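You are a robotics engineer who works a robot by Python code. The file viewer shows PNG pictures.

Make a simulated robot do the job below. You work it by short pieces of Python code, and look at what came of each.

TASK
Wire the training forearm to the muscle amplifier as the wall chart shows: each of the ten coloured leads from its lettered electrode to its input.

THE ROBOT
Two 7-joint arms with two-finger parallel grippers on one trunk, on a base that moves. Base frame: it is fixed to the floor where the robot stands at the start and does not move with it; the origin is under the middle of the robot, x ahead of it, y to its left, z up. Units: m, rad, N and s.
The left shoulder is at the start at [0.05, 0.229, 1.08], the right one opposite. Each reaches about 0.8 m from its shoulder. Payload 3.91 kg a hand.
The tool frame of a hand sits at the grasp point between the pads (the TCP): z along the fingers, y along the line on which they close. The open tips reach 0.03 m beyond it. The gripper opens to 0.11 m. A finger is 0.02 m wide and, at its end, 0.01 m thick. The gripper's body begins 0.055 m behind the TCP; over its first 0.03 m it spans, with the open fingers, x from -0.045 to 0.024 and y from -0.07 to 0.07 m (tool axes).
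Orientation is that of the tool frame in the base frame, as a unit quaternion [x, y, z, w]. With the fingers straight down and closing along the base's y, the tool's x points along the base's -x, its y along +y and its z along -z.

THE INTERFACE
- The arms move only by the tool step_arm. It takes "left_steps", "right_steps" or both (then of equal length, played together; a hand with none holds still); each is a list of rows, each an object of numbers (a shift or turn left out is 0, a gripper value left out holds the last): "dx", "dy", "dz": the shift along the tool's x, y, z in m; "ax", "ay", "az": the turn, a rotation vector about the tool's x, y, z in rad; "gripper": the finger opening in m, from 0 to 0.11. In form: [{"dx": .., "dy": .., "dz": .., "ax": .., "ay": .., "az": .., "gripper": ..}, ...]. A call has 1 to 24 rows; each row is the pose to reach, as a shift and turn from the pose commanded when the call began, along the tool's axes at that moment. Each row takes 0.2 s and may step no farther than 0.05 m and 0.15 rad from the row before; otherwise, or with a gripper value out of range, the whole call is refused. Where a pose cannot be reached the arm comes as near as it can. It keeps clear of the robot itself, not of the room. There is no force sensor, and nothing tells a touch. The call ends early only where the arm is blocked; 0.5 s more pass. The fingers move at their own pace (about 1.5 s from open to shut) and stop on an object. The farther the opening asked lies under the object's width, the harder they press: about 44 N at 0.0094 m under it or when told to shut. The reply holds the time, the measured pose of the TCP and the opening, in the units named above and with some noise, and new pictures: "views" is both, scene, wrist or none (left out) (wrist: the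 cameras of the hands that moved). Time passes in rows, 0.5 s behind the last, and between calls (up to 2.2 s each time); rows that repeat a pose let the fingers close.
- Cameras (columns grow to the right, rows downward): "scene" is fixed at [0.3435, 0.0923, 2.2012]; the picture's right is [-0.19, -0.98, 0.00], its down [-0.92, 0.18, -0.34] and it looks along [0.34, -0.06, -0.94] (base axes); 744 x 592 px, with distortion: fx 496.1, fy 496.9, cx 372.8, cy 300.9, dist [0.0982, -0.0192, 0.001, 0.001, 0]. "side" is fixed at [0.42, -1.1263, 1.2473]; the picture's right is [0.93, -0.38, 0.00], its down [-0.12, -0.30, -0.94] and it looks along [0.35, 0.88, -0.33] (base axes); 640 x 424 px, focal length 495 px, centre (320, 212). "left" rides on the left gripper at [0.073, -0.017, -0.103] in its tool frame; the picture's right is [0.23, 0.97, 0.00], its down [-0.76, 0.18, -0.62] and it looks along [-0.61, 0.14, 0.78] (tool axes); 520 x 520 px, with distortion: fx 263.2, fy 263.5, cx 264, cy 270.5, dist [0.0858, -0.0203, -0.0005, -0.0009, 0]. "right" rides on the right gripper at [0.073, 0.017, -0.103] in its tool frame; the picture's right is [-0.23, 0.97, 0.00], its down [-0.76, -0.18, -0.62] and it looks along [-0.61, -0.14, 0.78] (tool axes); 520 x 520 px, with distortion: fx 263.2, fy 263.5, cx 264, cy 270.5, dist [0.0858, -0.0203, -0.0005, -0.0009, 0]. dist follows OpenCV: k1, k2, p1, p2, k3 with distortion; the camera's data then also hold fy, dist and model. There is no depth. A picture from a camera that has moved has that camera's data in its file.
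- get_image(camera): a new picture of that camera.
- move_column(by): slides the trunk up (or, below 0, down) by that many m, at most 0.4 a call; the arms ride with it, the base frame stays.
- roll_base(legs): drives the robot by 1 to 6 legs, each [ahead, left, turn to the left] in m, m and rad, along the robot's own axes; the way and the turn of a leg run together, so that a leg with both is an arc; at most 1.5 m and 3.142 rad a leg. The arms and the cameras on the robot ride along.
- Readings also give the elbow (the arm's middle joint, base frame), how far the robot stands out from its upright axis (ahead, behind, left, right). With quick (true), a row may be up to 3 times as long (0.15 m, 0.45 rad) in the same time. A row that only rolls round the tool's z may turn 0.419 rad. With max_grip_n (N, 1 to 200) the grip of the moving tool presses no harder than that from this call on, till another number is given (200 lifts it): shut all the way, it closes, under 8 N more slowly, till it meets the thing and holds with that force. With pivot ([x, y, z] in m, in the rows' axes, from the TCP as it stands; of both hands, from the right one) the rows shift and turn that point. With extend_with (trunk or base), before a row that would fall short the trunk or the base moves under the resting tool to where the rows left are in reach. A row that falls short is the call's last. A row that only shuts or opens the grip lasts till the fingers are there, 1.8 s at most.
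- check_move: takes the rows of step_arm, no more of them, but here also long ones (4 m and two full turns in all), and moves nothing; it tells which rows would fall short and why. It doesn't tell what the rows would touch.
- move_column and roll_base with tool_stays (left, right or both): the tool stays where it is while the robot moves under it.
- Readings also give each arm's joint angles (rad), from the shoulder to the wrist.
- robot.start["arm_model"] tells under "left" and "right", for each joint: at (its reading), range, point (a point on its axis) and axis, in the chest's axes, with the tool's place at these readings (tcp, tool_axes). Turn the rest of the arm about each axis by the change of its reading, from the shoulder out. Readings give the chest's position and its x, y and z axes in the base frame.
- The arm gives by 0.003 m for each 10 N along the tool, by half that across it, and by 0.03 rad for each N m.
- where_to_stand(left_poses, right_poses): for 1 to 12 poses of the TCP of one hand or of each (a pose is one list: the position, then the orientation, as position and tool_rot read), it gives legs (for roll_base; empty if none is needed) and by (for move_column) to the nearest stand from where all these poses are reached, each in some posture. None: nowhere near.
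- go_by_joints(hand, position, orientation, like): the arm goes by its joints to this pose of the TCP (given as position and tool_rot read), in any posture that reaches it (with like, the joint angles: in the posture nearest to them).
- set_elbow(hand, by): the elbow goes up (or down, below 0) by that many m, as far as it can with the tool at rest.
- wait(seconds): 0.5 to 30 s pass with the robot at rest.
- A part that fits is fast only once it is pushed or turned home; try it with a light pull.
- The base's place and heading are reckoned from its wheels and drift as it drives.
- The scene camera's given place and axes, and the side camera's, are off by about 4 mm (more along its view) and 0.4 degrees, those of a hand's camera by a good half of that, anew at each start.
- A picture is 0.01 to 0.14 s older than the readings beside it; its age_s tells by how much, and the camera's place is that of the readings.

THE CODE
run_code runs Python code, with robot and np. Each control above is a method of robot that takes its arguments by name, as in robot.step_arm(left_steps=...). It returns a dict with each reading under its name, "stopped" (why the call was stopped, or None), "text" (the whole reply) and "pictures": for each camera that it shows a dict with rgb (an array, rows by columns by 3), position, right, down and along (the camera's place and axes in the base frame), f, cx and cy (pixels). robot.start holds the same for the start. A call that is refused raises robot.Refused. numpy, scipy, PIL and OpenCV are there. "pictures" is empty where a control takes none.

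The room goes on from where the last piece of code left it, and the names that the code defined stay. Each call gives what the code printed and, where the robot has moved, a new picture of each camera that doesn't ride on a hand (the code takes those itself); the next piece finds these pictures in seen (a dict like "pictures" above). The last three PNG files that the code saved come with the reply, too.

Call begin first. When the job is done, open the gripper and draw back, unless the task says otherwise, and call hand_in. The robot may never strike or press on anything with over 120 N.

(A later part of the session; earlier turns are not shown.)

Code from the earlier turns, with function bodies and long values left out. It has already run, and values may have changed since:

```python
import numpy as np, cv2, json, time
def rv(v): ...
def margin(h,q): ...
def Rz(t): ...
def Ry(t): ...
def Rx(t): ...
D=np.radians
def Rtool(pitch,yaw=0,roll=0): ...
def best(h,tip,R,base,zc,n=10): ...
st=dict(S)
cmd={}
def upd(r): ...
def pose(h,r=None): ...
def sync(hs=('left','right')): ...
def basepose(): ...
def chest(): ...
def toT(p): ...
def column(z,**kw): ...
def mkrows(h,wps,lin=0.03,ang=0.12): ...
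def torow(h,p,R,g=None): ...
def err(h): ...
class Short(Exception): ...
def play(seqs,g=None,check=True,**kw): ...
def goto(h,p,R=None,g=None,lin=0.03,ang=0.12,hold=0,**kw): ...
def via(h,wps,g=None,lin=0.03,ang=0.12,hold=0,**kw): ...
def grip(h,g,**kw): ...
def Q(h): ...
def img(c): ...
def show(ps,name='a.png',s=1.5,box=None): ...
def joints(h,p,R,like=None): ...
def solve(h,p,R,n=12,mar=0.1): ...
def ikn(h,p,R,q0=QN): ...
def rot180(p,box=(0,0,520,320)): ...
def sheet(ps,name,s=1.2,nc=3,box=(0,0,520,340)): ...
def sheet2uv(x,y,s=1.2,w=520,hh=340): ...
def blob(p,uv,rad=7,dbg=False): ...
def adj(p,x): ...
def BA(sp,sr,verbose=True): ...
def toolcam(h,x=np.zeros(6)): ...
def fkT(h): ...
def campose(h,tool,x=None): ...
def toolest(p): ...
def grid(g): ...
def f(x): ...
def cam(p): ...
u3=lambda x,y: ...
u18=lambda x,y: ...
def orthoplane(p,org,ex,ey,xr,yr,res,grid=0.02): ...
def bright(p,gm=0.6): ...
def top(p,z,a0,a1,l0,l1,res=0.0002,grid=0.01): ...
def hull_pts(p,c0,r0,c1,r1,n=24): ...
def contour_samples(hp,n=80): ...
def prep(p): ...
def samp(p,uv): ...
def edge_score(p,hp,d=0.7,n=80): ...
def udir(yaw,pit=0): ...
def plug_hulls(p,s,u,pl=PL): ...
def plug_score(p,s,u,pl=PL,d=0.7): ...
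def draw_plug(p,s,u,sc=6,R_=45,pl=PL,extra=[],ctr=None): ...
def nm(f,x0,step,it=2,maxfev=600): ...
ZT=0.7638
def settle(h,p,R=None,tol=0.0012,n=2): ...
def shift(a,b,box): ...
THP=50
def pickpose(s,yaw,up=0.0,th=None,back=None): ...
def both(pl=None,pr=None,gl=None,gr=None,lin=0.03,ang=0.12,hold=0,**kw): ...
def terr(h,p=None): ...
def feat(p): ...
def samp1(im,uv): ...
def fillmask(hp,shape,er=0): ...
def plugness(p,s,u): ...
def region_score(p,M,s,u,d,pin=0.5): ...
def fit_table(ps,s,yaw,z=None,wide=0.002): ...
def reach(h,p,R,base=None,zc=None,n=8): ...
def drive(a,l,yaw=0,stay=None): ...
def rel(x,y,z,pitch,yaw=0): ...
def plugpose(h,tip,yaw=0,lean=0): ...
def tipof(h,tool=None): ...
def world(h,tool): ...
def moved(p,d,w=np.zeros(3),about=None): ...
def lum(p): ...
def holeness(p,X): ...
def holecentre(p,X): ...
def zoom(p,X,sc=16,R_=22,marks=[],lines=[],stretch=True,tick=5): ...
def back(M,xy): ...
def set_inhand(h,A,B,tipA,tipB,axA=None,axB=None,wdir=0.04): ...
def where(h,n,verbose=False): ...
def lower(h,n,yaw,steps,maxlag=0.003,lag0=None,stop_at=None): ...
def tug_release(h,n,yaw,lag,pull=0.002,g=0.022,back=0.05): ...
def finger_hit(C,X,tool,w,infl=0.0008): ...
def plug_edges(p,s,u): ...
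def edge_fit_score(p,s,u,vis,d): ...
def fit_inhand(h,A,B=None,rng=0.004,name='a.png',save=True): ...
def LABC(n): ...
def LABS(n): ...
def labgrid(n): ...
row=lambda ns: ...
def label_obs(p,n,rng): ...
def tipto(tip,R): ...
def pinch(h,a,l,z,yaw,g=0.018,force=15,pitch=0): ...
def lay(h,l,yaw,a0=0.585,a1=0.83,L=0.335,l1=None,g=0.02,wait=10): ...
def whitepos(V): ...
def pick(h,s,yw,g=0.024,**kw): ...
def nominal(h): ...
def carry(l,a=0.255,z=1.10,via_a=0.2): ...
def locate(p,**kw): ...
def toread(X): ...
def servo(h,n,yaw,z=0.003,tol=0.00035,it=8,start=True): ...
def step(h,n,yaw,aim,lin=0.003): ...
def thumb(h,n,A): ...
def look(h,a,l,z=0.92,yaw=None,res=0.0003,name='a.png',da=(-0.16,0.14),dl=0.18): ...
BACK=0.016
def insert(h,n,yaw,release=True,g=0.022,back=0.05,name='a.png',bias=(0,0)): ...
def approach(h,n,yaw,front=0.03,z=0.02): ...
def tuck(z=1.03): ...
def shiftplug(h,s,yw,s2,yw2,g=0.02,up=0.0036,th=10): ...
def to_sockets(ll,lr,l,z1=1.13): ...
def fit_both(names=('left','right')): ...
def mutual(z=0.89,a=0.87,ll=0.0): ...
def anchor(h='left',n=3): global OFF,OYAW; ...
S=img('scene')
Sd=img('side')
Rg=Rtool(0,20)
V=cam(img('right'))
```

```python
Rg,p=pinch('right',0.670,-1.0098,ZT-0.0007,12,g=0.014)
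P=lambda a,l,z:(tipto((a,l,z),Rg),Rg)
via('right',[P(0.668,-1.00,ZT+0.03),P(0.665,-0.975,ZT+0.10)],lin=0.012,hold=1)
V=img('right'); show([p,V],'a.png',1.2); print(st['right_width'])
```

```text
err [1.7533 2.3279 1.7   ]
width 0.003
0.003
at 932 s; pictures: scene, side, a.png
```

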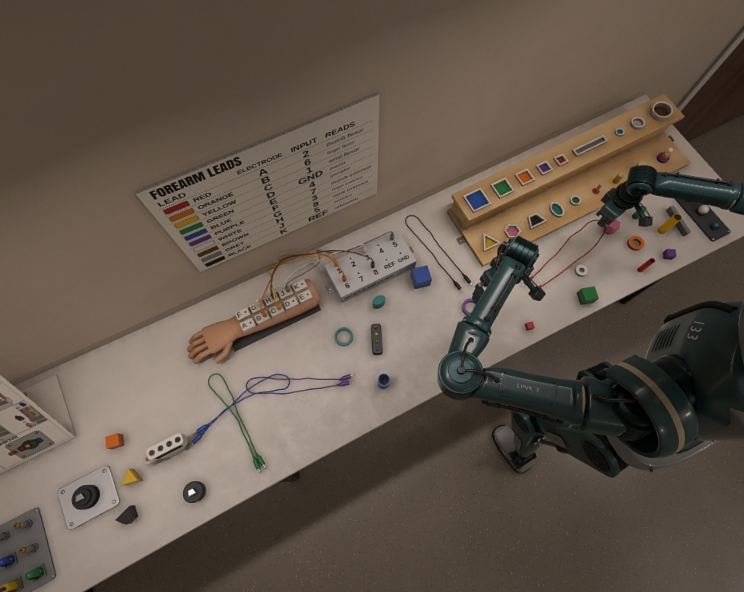

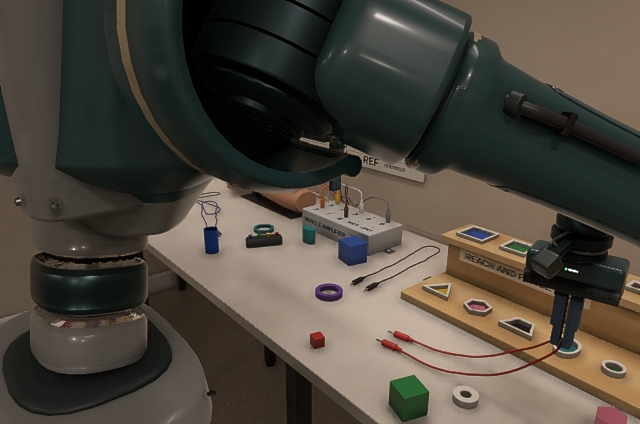

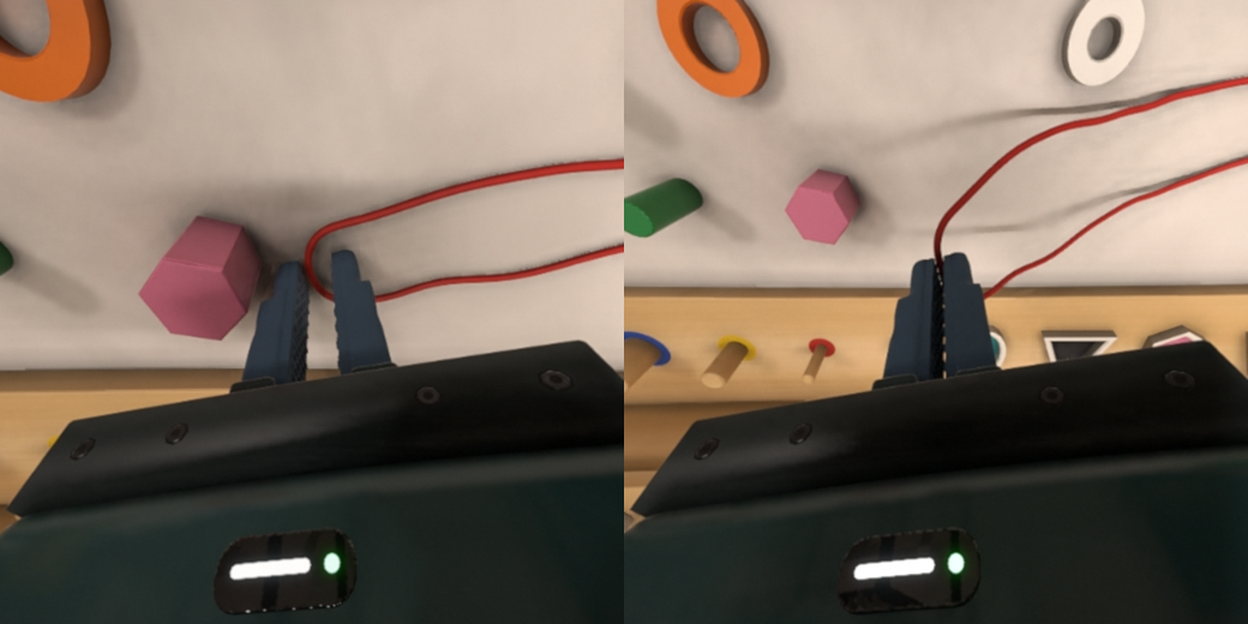

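```python
goto('left',*rel(0.40,0.30,1.08,0))
via('right',[P(0.655,-0.92,ZT+0.18),P(0.645,-0.85,ZT+0.25),P(0.635,-0.78,ZT+0.30),P(0.63,-0.76,ZT+0.34),P(0.63,-0.76,ZT+0.42)],lin=0.014,hold=3)
Sd=img('side'); show([Sd],'b.png',1.5)
Rg=Rtool(0,45)
goto('right',*P(0.56,-0.96,ZT+0.42),lin=0.012,ang=0.05,hold=2); print(st['right_width'],Q('right'))
```

```text
0.003 [ 1.881  0.929 -1.419  1.995  1.911 -1.848  0.314]
at 947 s; pictures: scene, side, b.png
```

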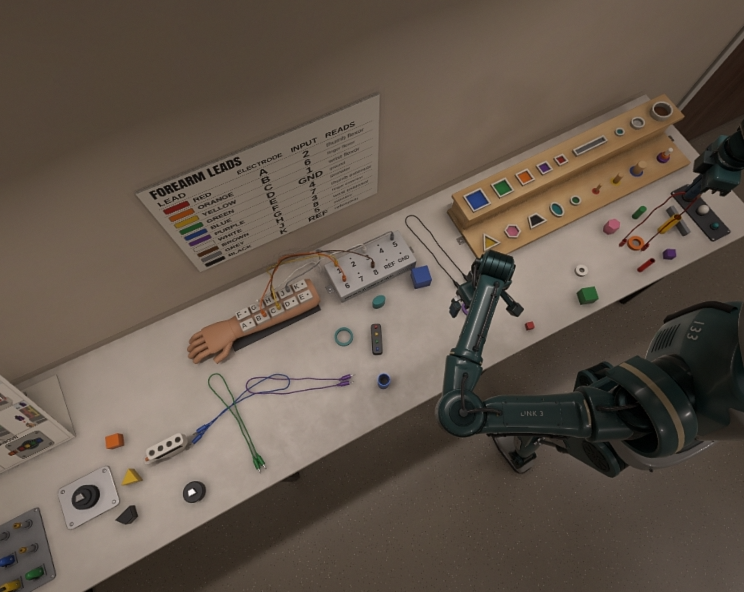

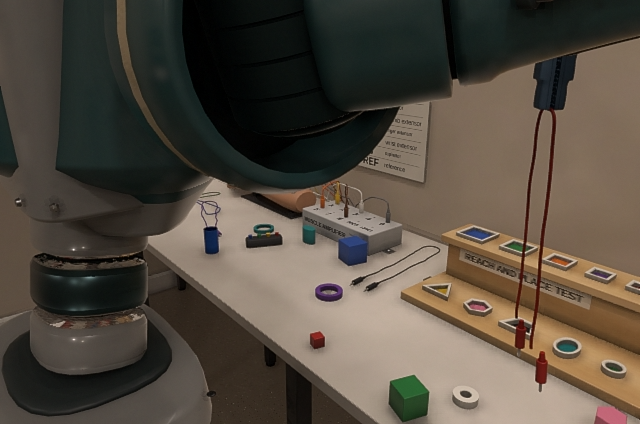

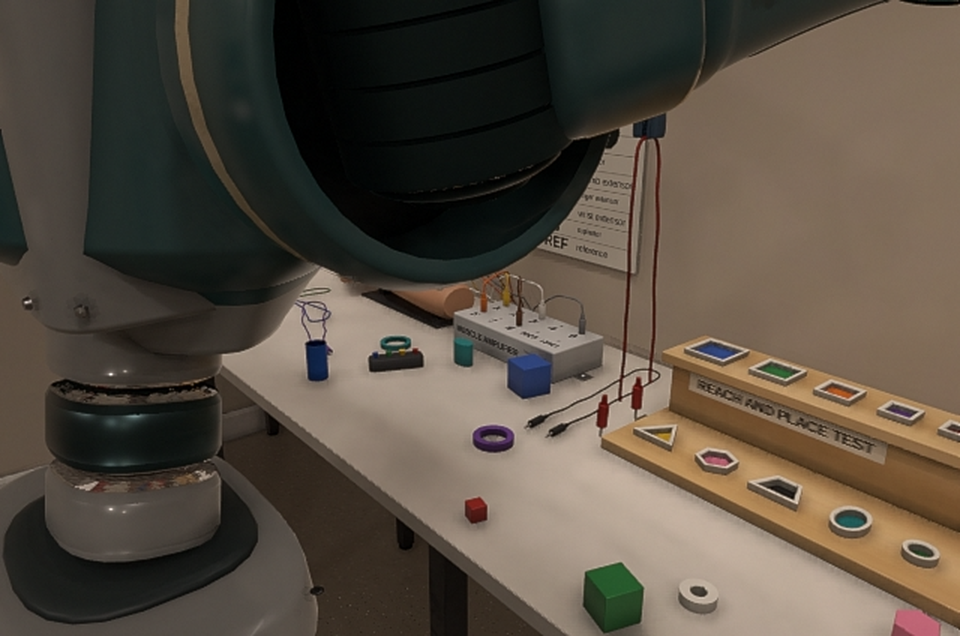

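```python
upd(robot.wait(seconds=3)); Sd=img('side'); Sd2=img('side'); show([Sd,Sd2],'b.png',5,box=(490,280,590,410)); show([img('right')],'a.png',1.5)
```

```text
at 953 s; pictures: scene, side, b.png, a.png
```

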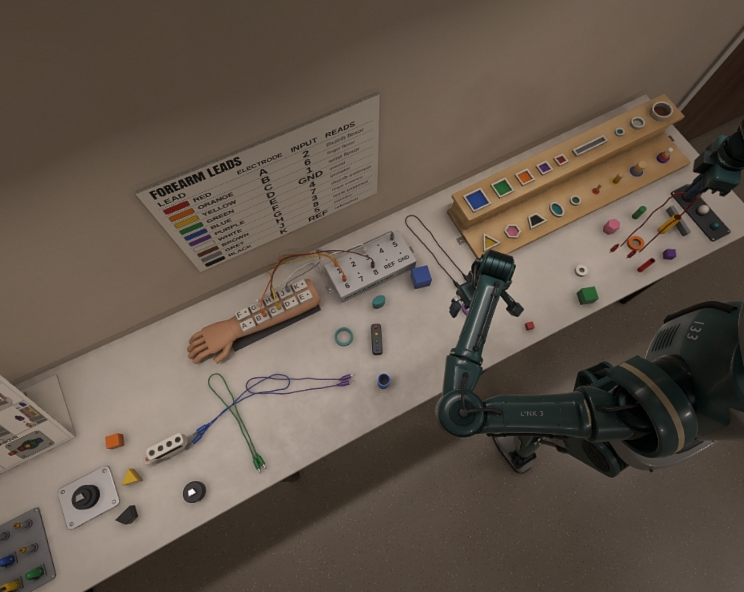

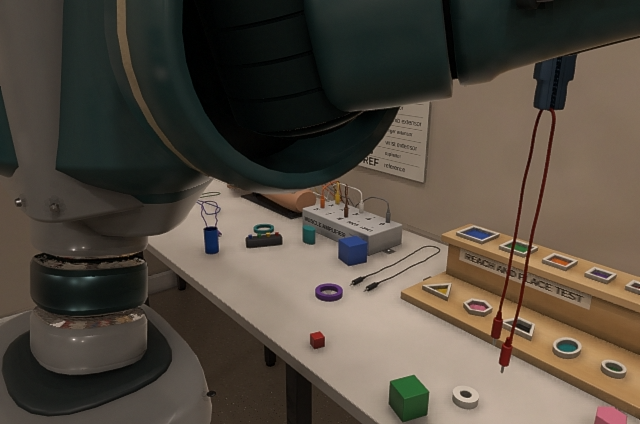

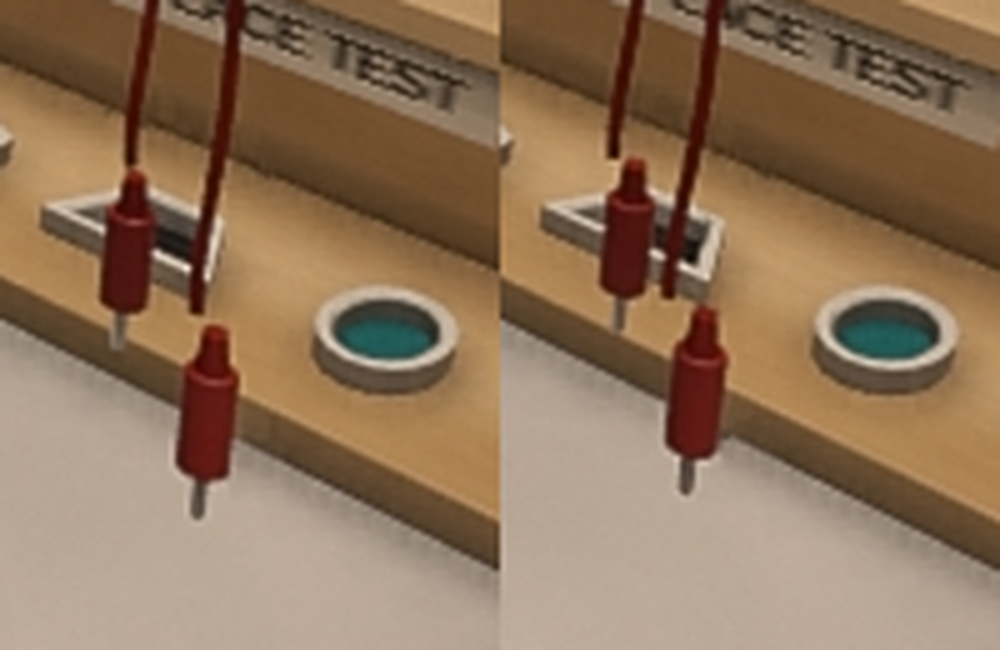

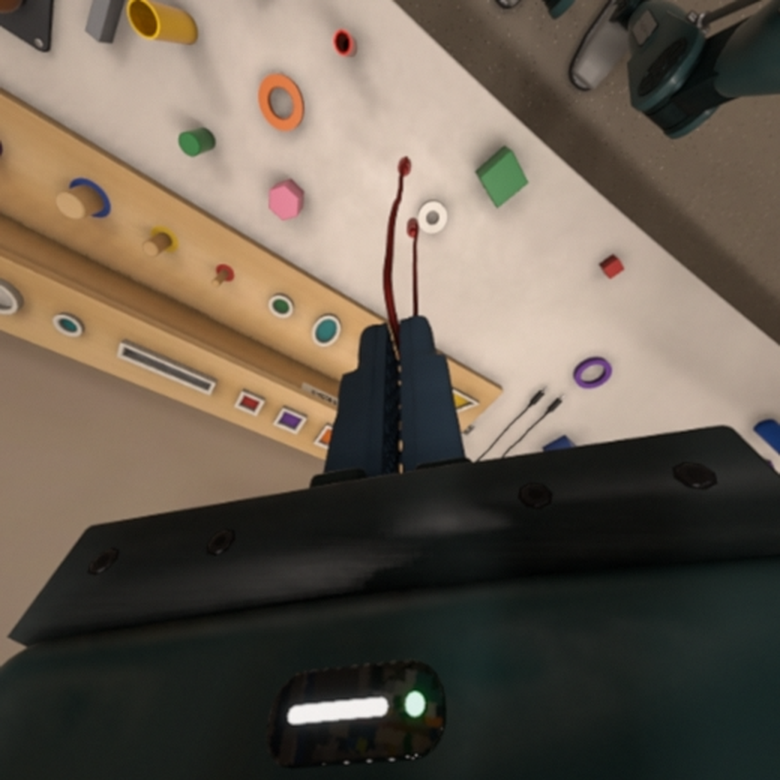

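```python
drive(0.19,-0.12,0); drive(0.25,-0.12,0)
Rg=Rtool(0,75)
for a,z in((0.575,ZT+0.34),(0.65,ZT+0.25),(0.74,ZT+0.18),(0.825,ZT+0.012)):
    print(reach('right',tipto((a,-0.335,z),Rg),Rg))
print(pose('right')[0])
S=img('scene'); show([top(S,ZT,0.42,1.1,-0.7,0.1,res=0.0008,grid=0.05)],'a.png',1)
V=cam(img('right')); show([top(V,ZT,0.42,1.0,-0.7,0.1,res=0.0008,grid=0.05)],'b.png',1)
```

```text
base [ 0.192  -0.0938 -0.0027] 1.2485
base [ 0.2569 -0.1257 -0.0057] 1.2491
[ 1.57  1.04 -1.28  2.31  1.76 -1.78 -0.02]
[ 1.43  0.95 -1.47  2.06  1.49 -1.6  -0.2 ]
[ 1.45  0.75 -1.67  1.63  1.47 -1.39 -0.42]
[ 1.15  0.33 -1.66  0.75  1.45 -1.13 -0.85]
[ 0.6334 -0.3388  1.2117]
at 966 s; pictures: scene, side, a.png, b.png
```

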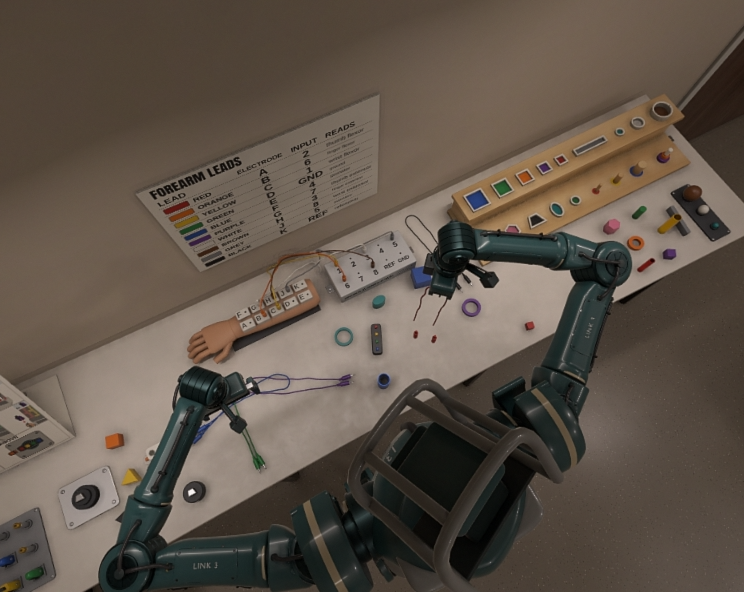

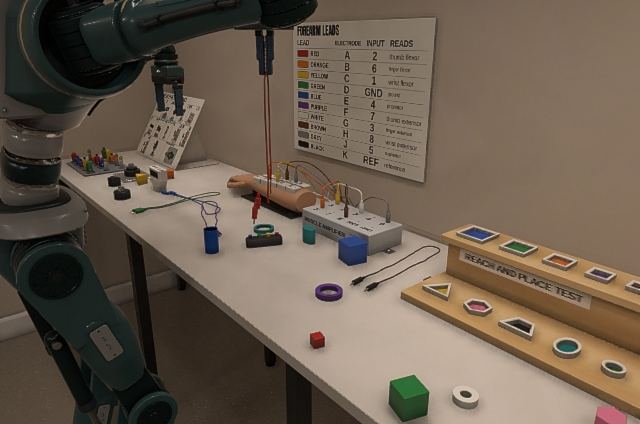

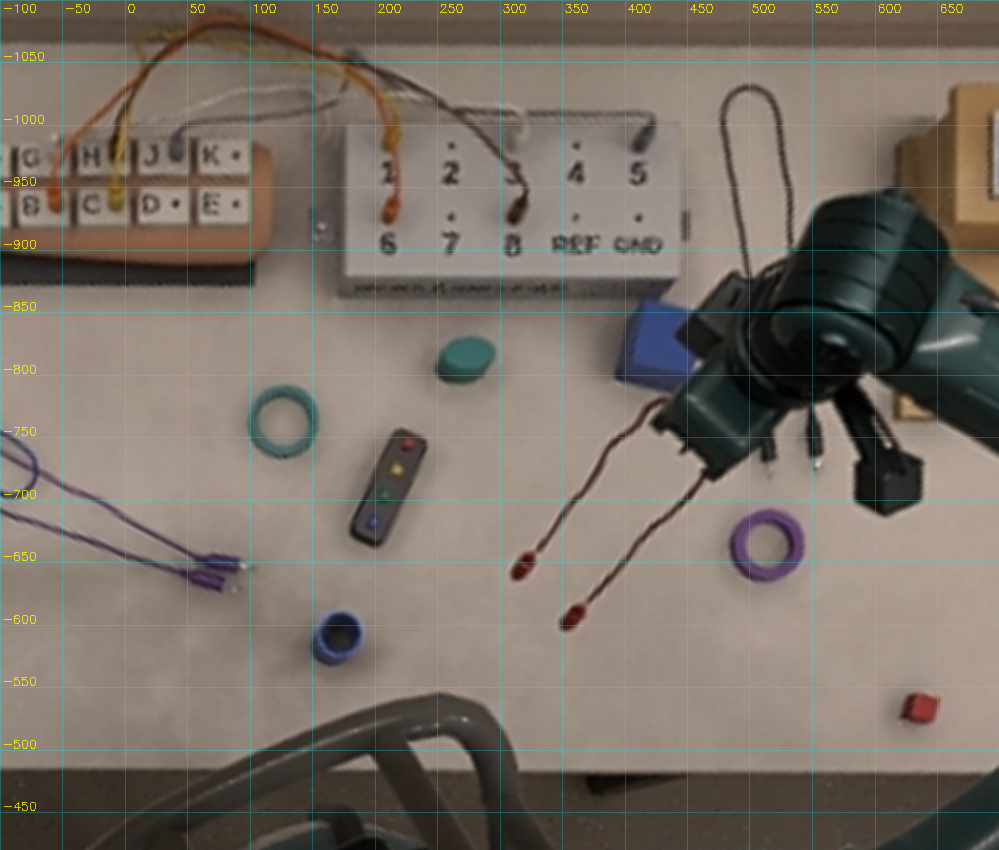

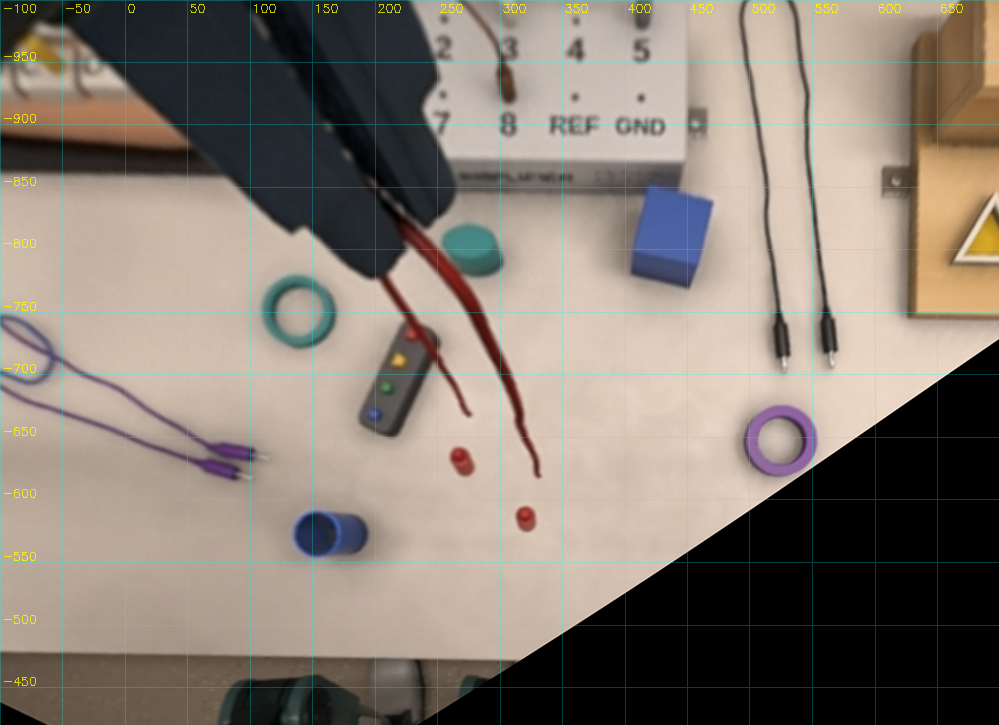

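```python
goto('right',*P(0.575,-0.345,ZT+0.36),lin=0.006,ang=0.04,hold=2); upd(robot.wait(seconds=15))
lay('right',-0.345,75,a0=0.575,a1=0.815,L=0.315)
V=look('right',0.62,-0.345)
```

```text
at 1003 s; pictures: scene, side, a.png
```

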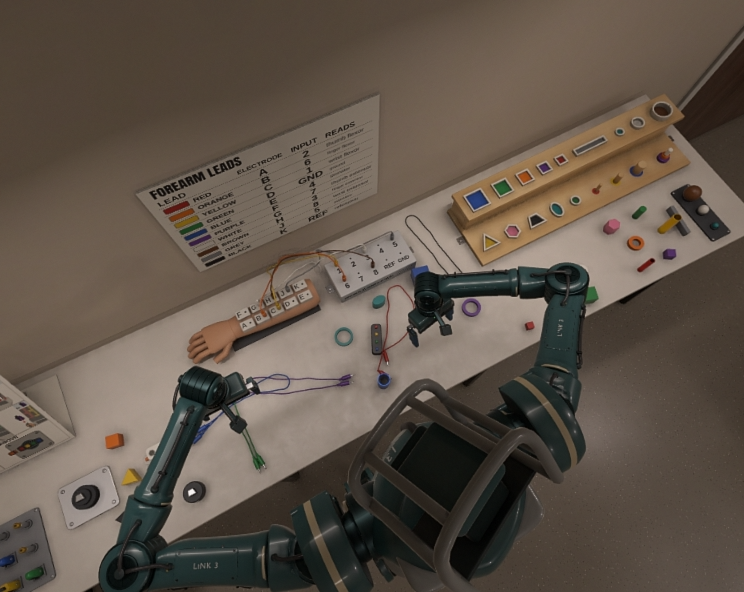

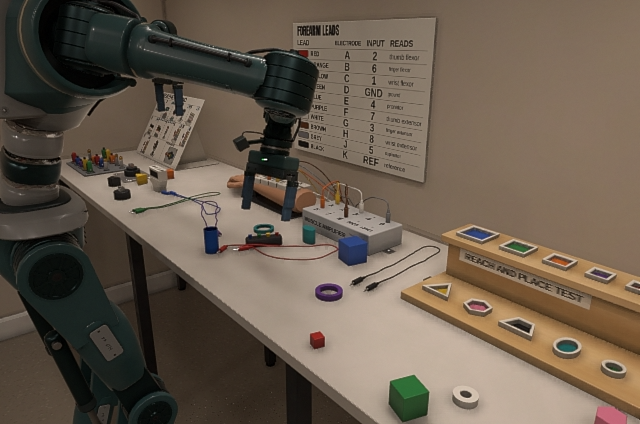

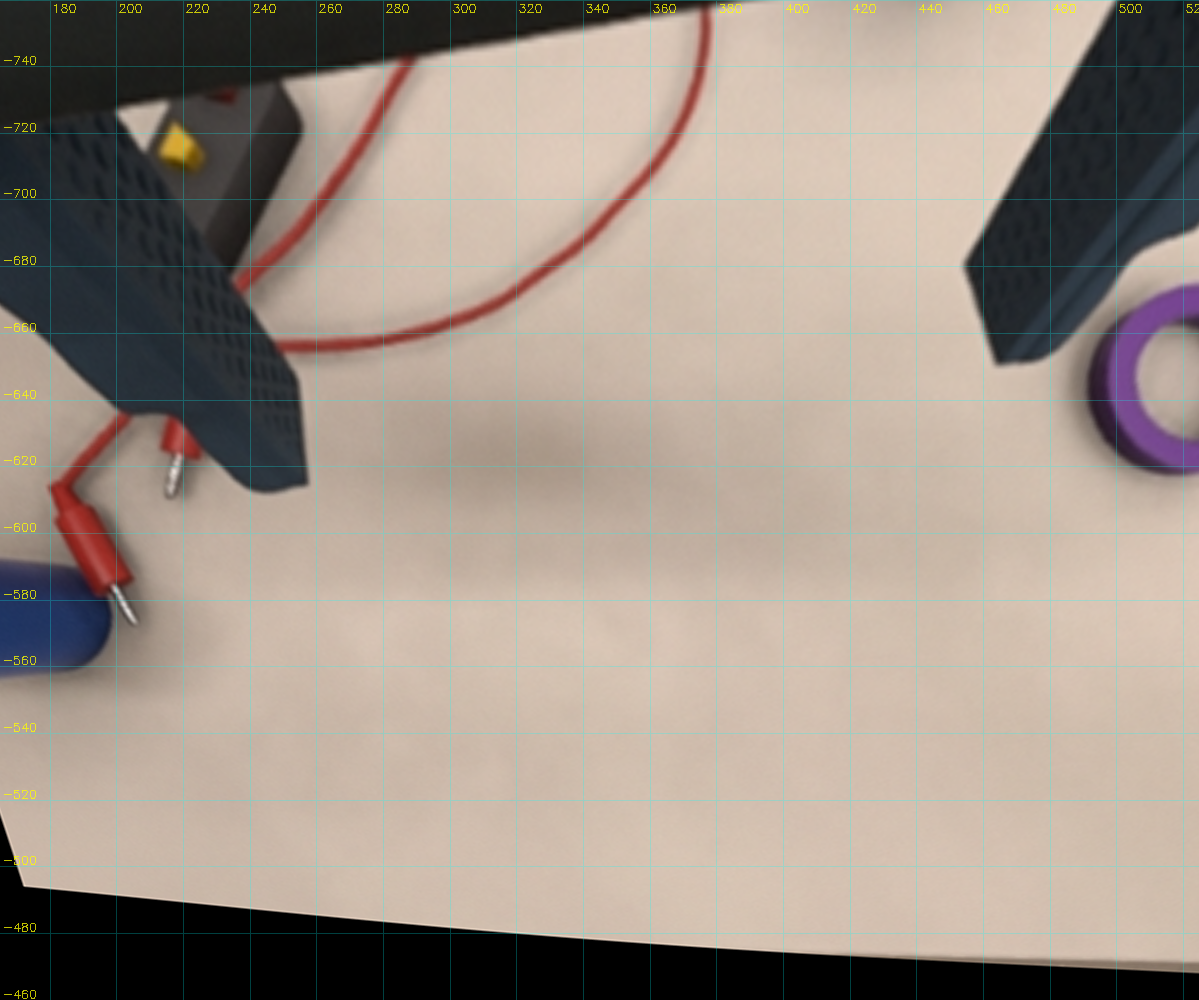

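```python
V=look('right',0.70,-0.26,z=0.96,da=(-0.2,0.14),dl=0.18); show([rot180(V)],'b.png',1.7)
```

```text
at 1005 s; pictures: scene, side, a.png, b.png
```

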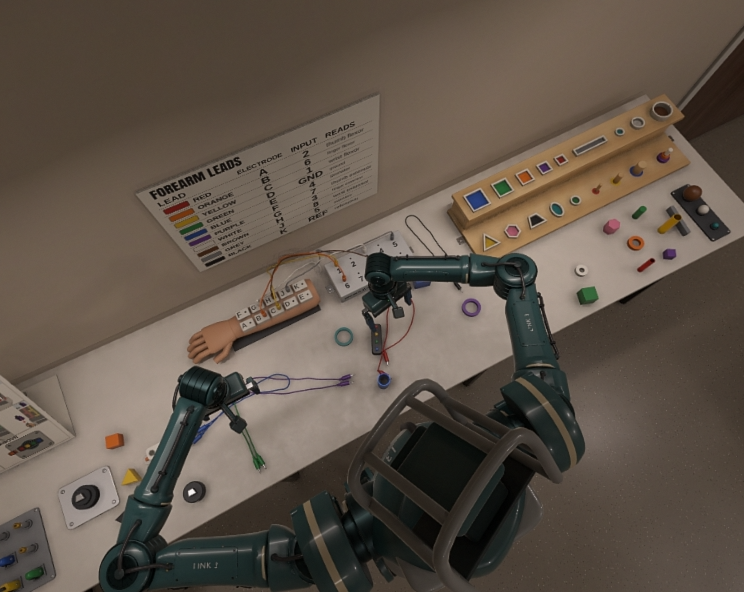

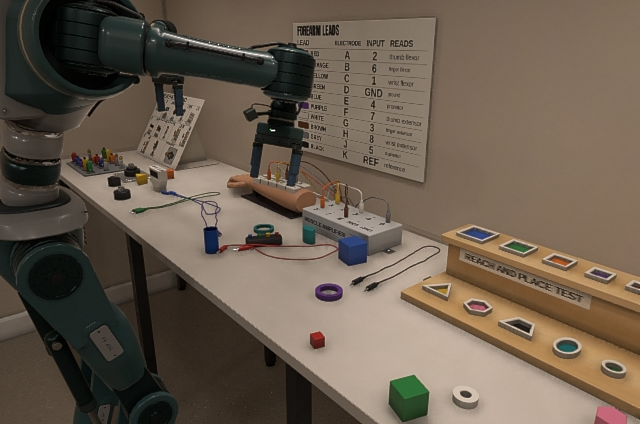

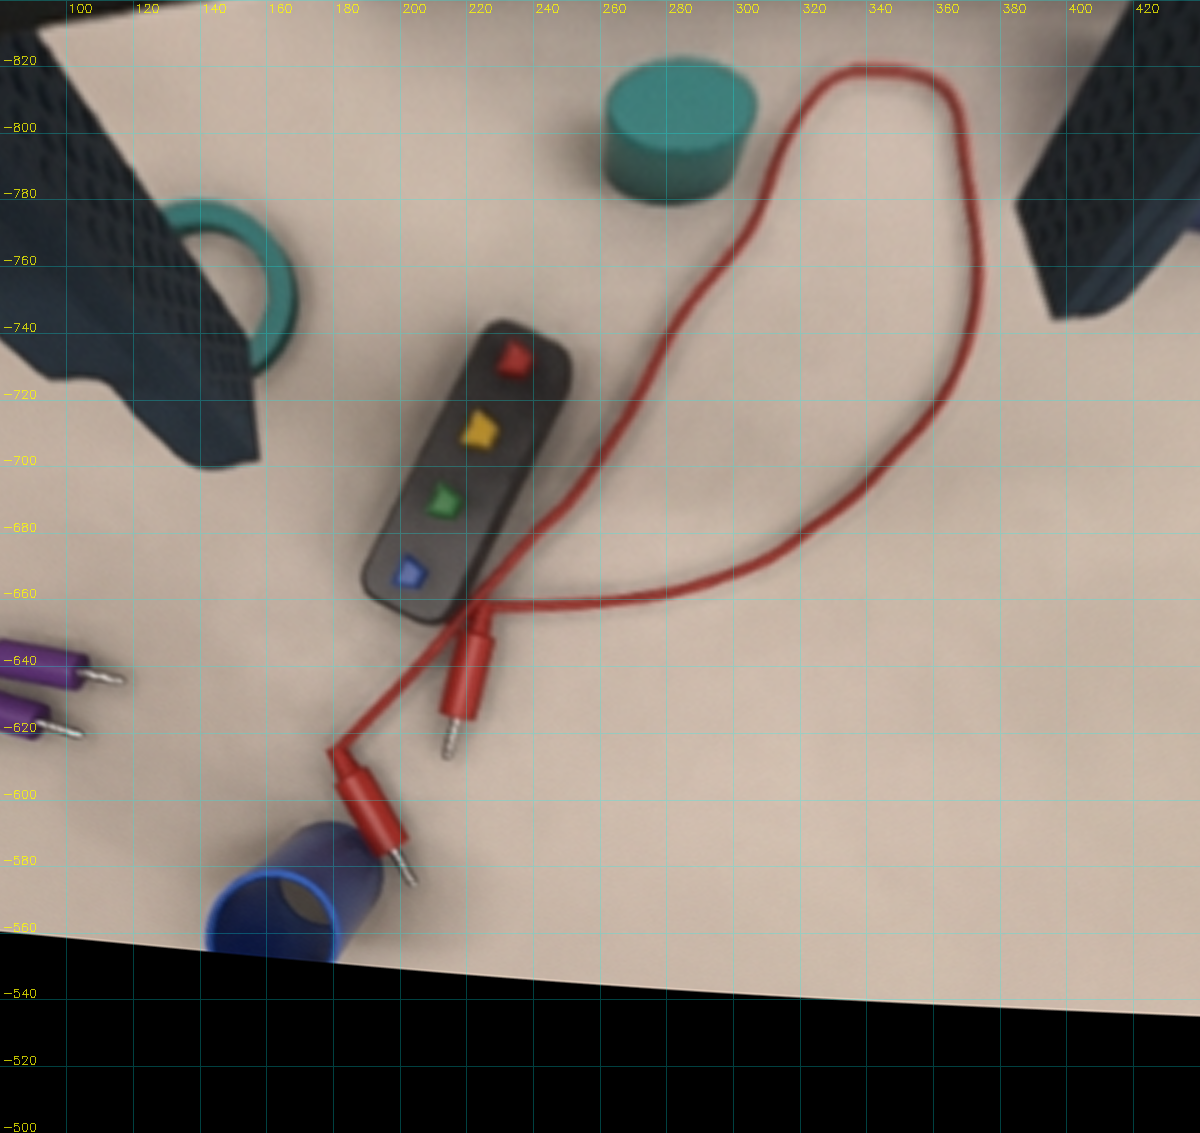

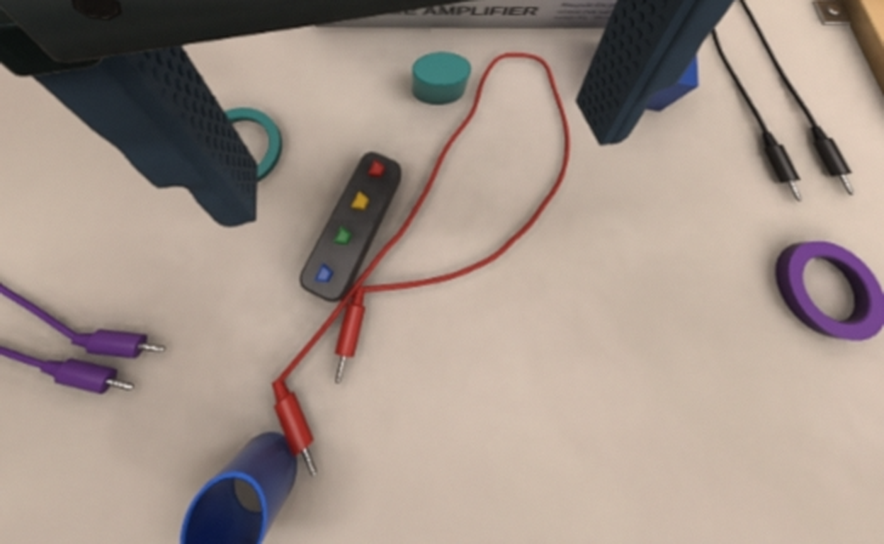

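```python
def shiftplug(h,s,yw,s2,yw2,g=0.02,up=0.0036,th=10,back=0.022,lift=0.025):
    grip(h,g)
    goto(h,*pickpose(s,yw,0.065,th=th,back=back),g=g,lin=0.02)
    goto(h,*pickpose(s,yw,0.03,th=th,back=back),g=g,lin=0.015,hold=1)
    v=cam(img(h)); s1,y1,sc=fit_table([v],s,yw); print('fit',s1,np.degrees(y1),sc)
    if np.linalg.norm(s1[:2]-np.array(s[:2]))<0.006 and sc>0.5: s=s1[:2]-(v['tool'][0]-cmd[h][0])[:2]
    goto(h,*pickpose(s,yw,up,th=th,back=back),lin=0.008,hold=1); A1=img(h)
    grip(h,0.0,max_grip_n=20); print('w',st[h+'_width'])
    goto(h,*pickpose(s,yw,lift,th=th,back=back),lin=0.01)
    goto(h,*pickpose(s2,yw2,lift,th=th,back=back),lin=0.015)
    goto(h,*pickpose(s2,yw2,up-0.0008,th=th,back=back),lin=0.008,hold=2)
    grip(h,g)
    goto(h,*pickpose(s2,yw2,0.05,th=th,back=back),lin=0.02); return A1
A1=shiftplug('right',(0.6245,-0.217),D(168),(0.55,-0.375),D(180),g=0.018,up=0.004,th=0,back=0.012,lift=0.012)
show([rot180(A1)],'b.png',1.5)
V=look('right',0.66,-0.28,z=0.95,da=(-0.17,0.14),dl=0.18)
```

```text
fit [ 0.6225 -0.2162  0.7695] 166.32288685896313 1.2993459701538086
w 0.011
at 1024 s; pictures: scene, side, b.png, a.png
```

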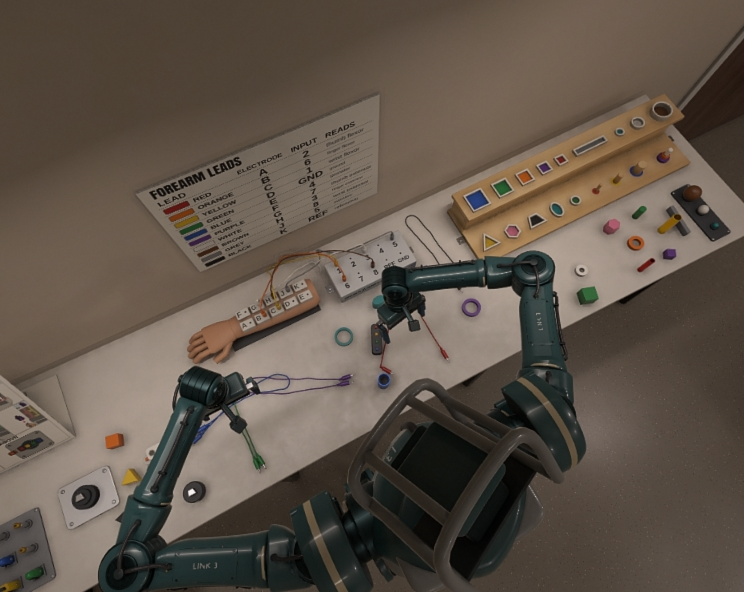

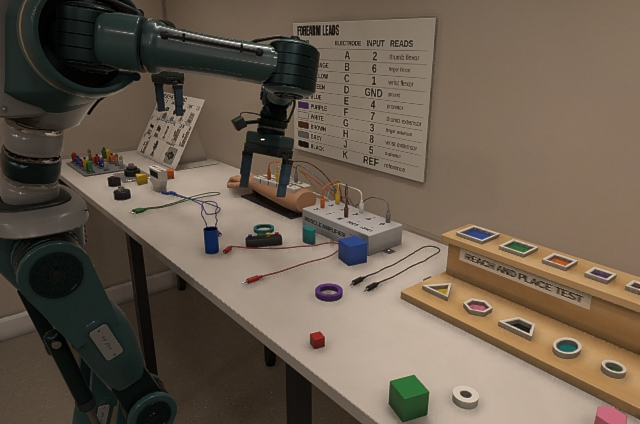

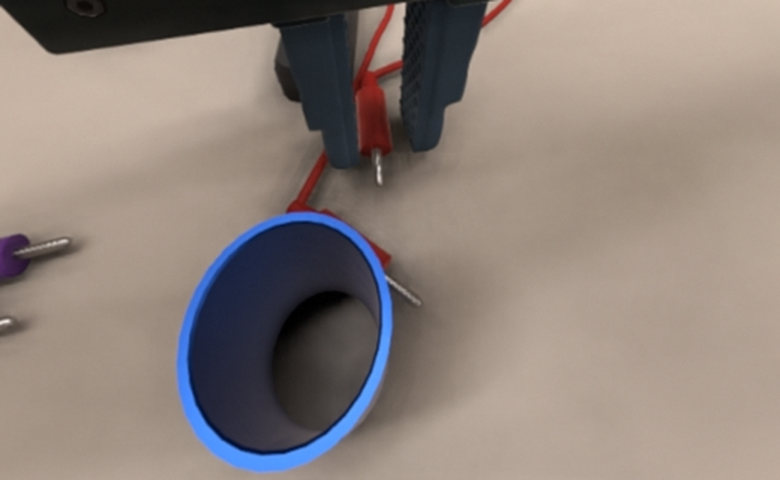

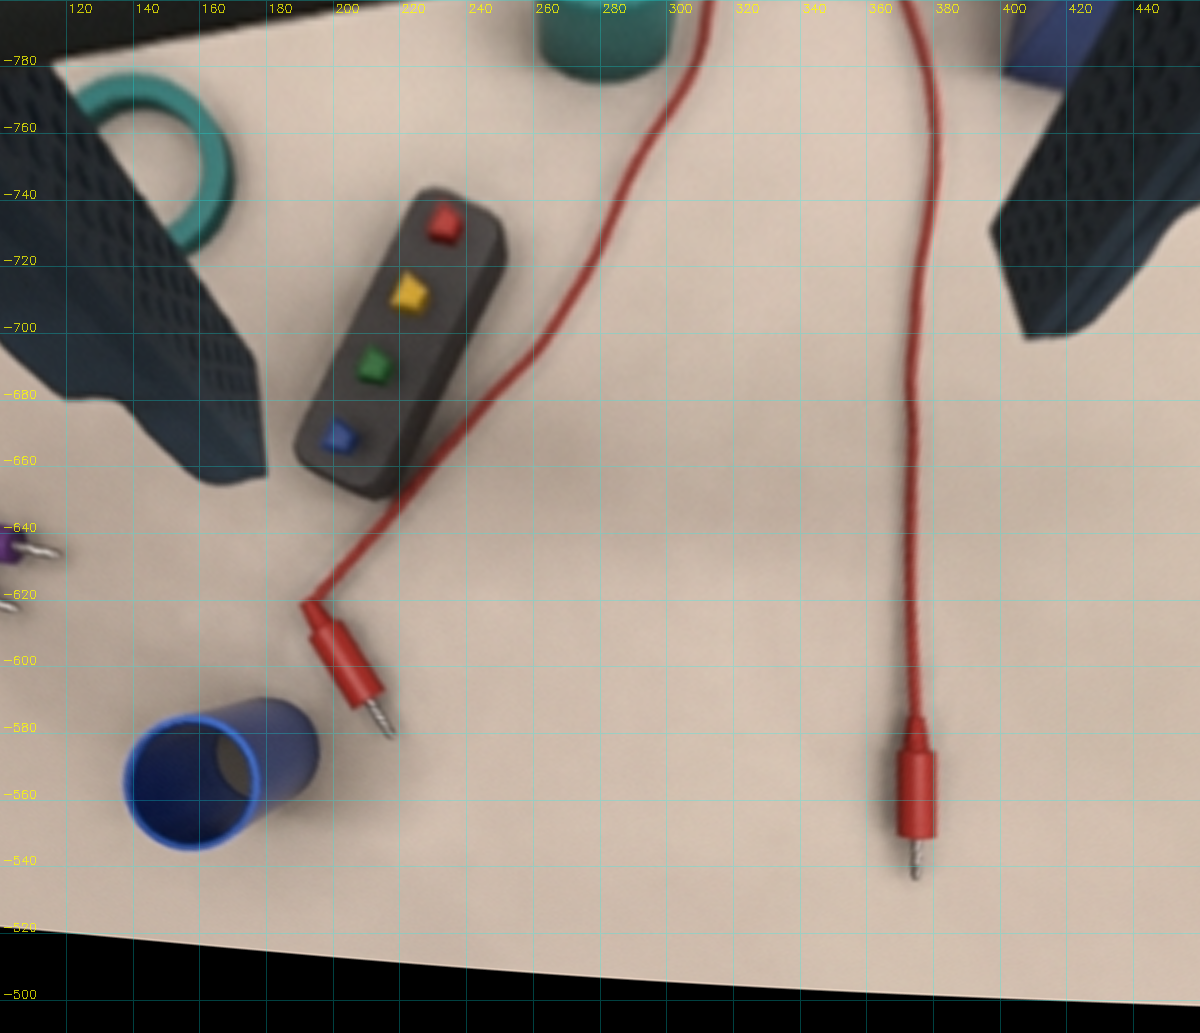

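```python
A1=shiftplug('right',(0.590,-0.2105),D(212),(0.55,-0.325),D(180),g=0.017,up=0.002,th=25,back=0.034,lift=0.010)
show([rot180(A1)],'b.png',1.5)
V=look('right',0.64,-0.33,z=0.95,da=(-0.17,0.14),dl=0.18)
```

```text
fit [ 0.5918 -0.209   0.7695] 213.5609008801381 1.4368752241134644
w 0.0
at 1042 s; pictures: scene, side, b.png, a.png
```

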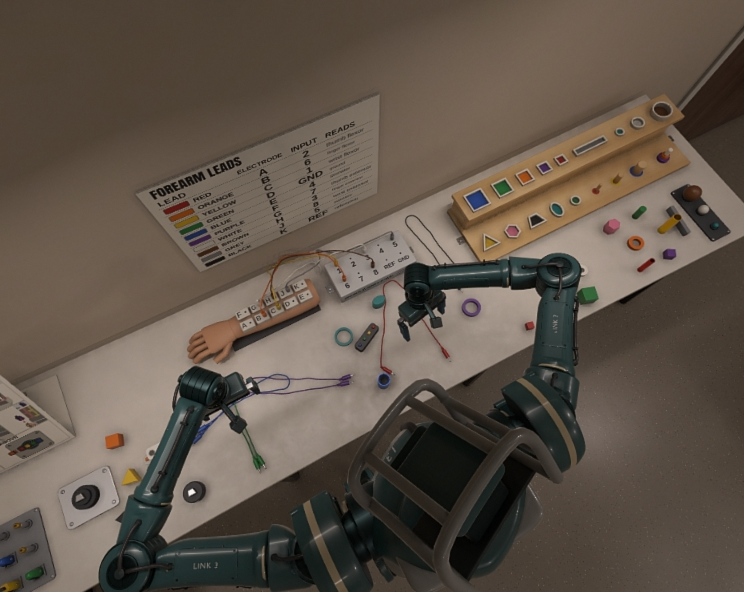

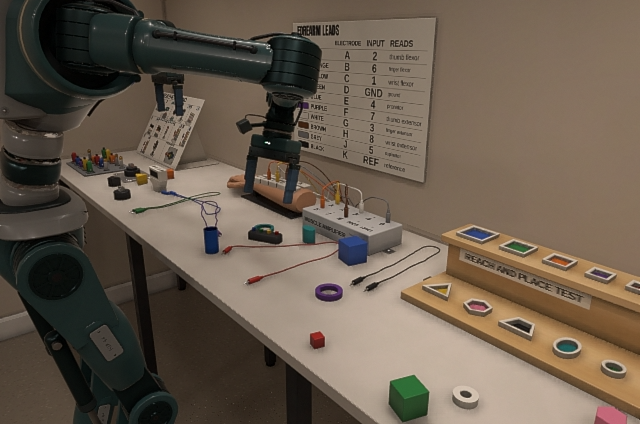

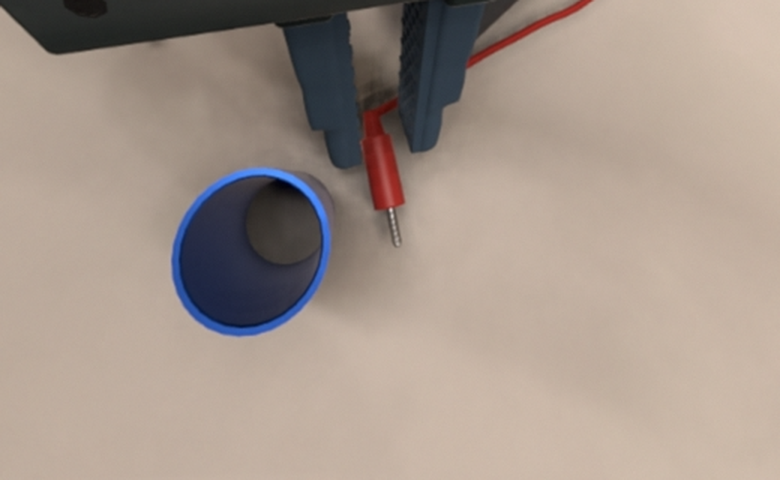

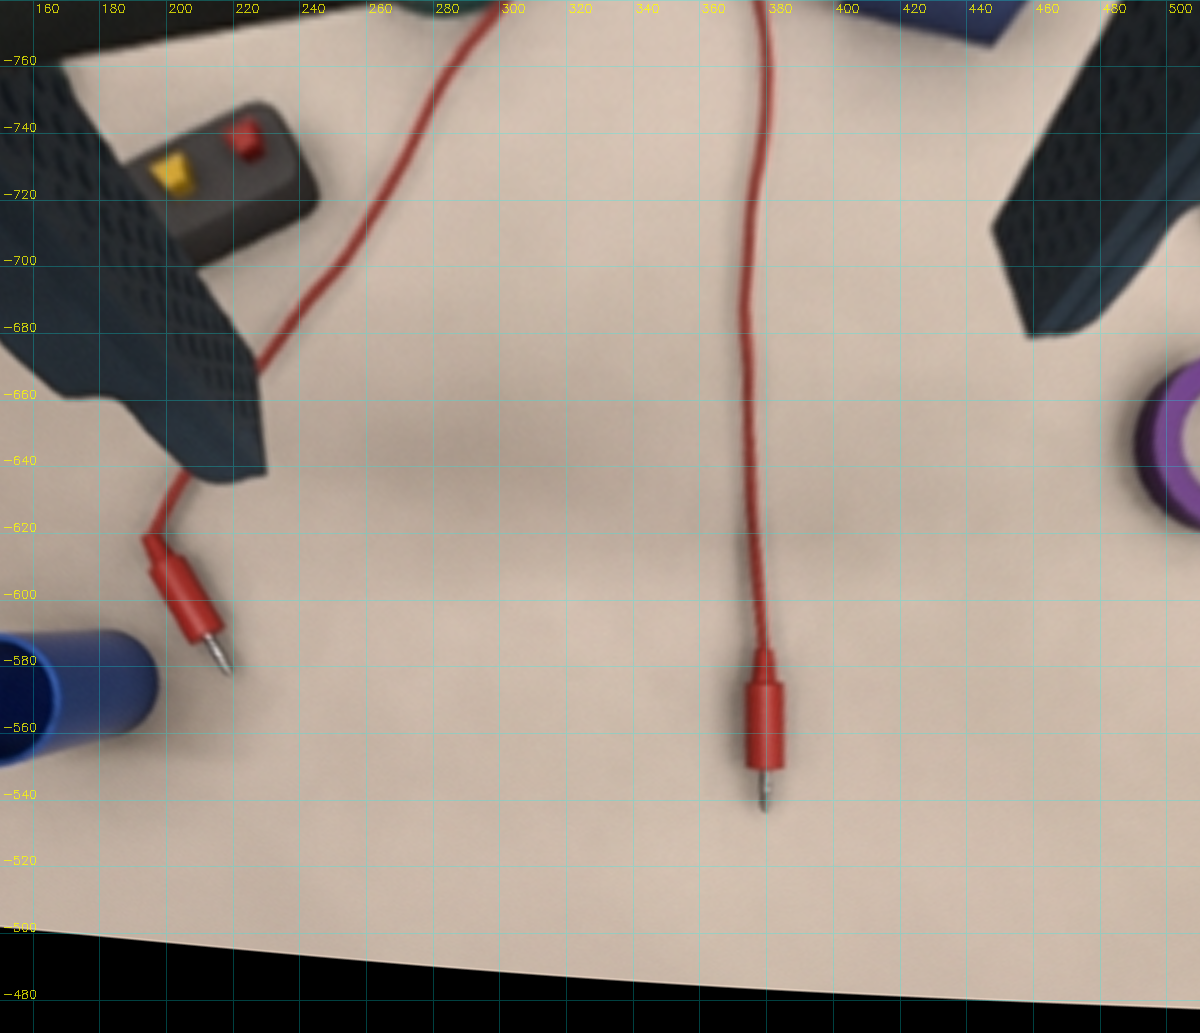

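```python
vA=cam(A1); print('tool at A1',vA['tool'][0])
show([top(vA,ZT+0.002,0.55,0.72,-0.30,-0.12,res=0.0002,grid=0.01)],'c.png',1)
V=look('right',0.72,-0.22,z=0.95,da=(-0.17,0.12),dl=0.15); show([rot180(V)],'b.png',1.7); print(V['position'])
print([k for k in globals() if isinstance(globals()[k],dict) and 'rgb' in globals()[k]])
```

```text
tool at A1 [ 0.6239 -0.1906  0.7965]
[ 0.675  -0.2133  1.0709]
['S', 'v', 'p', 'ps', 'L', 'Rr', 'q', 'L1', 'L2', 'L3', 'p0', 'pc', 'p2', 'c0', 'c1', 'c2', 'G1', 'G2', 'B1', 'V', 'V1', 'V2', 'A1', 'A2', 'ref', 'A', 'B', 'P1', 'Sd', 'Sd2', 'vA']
at 1044 s; pictures: scene, side, c.png, a.png, b.png
```

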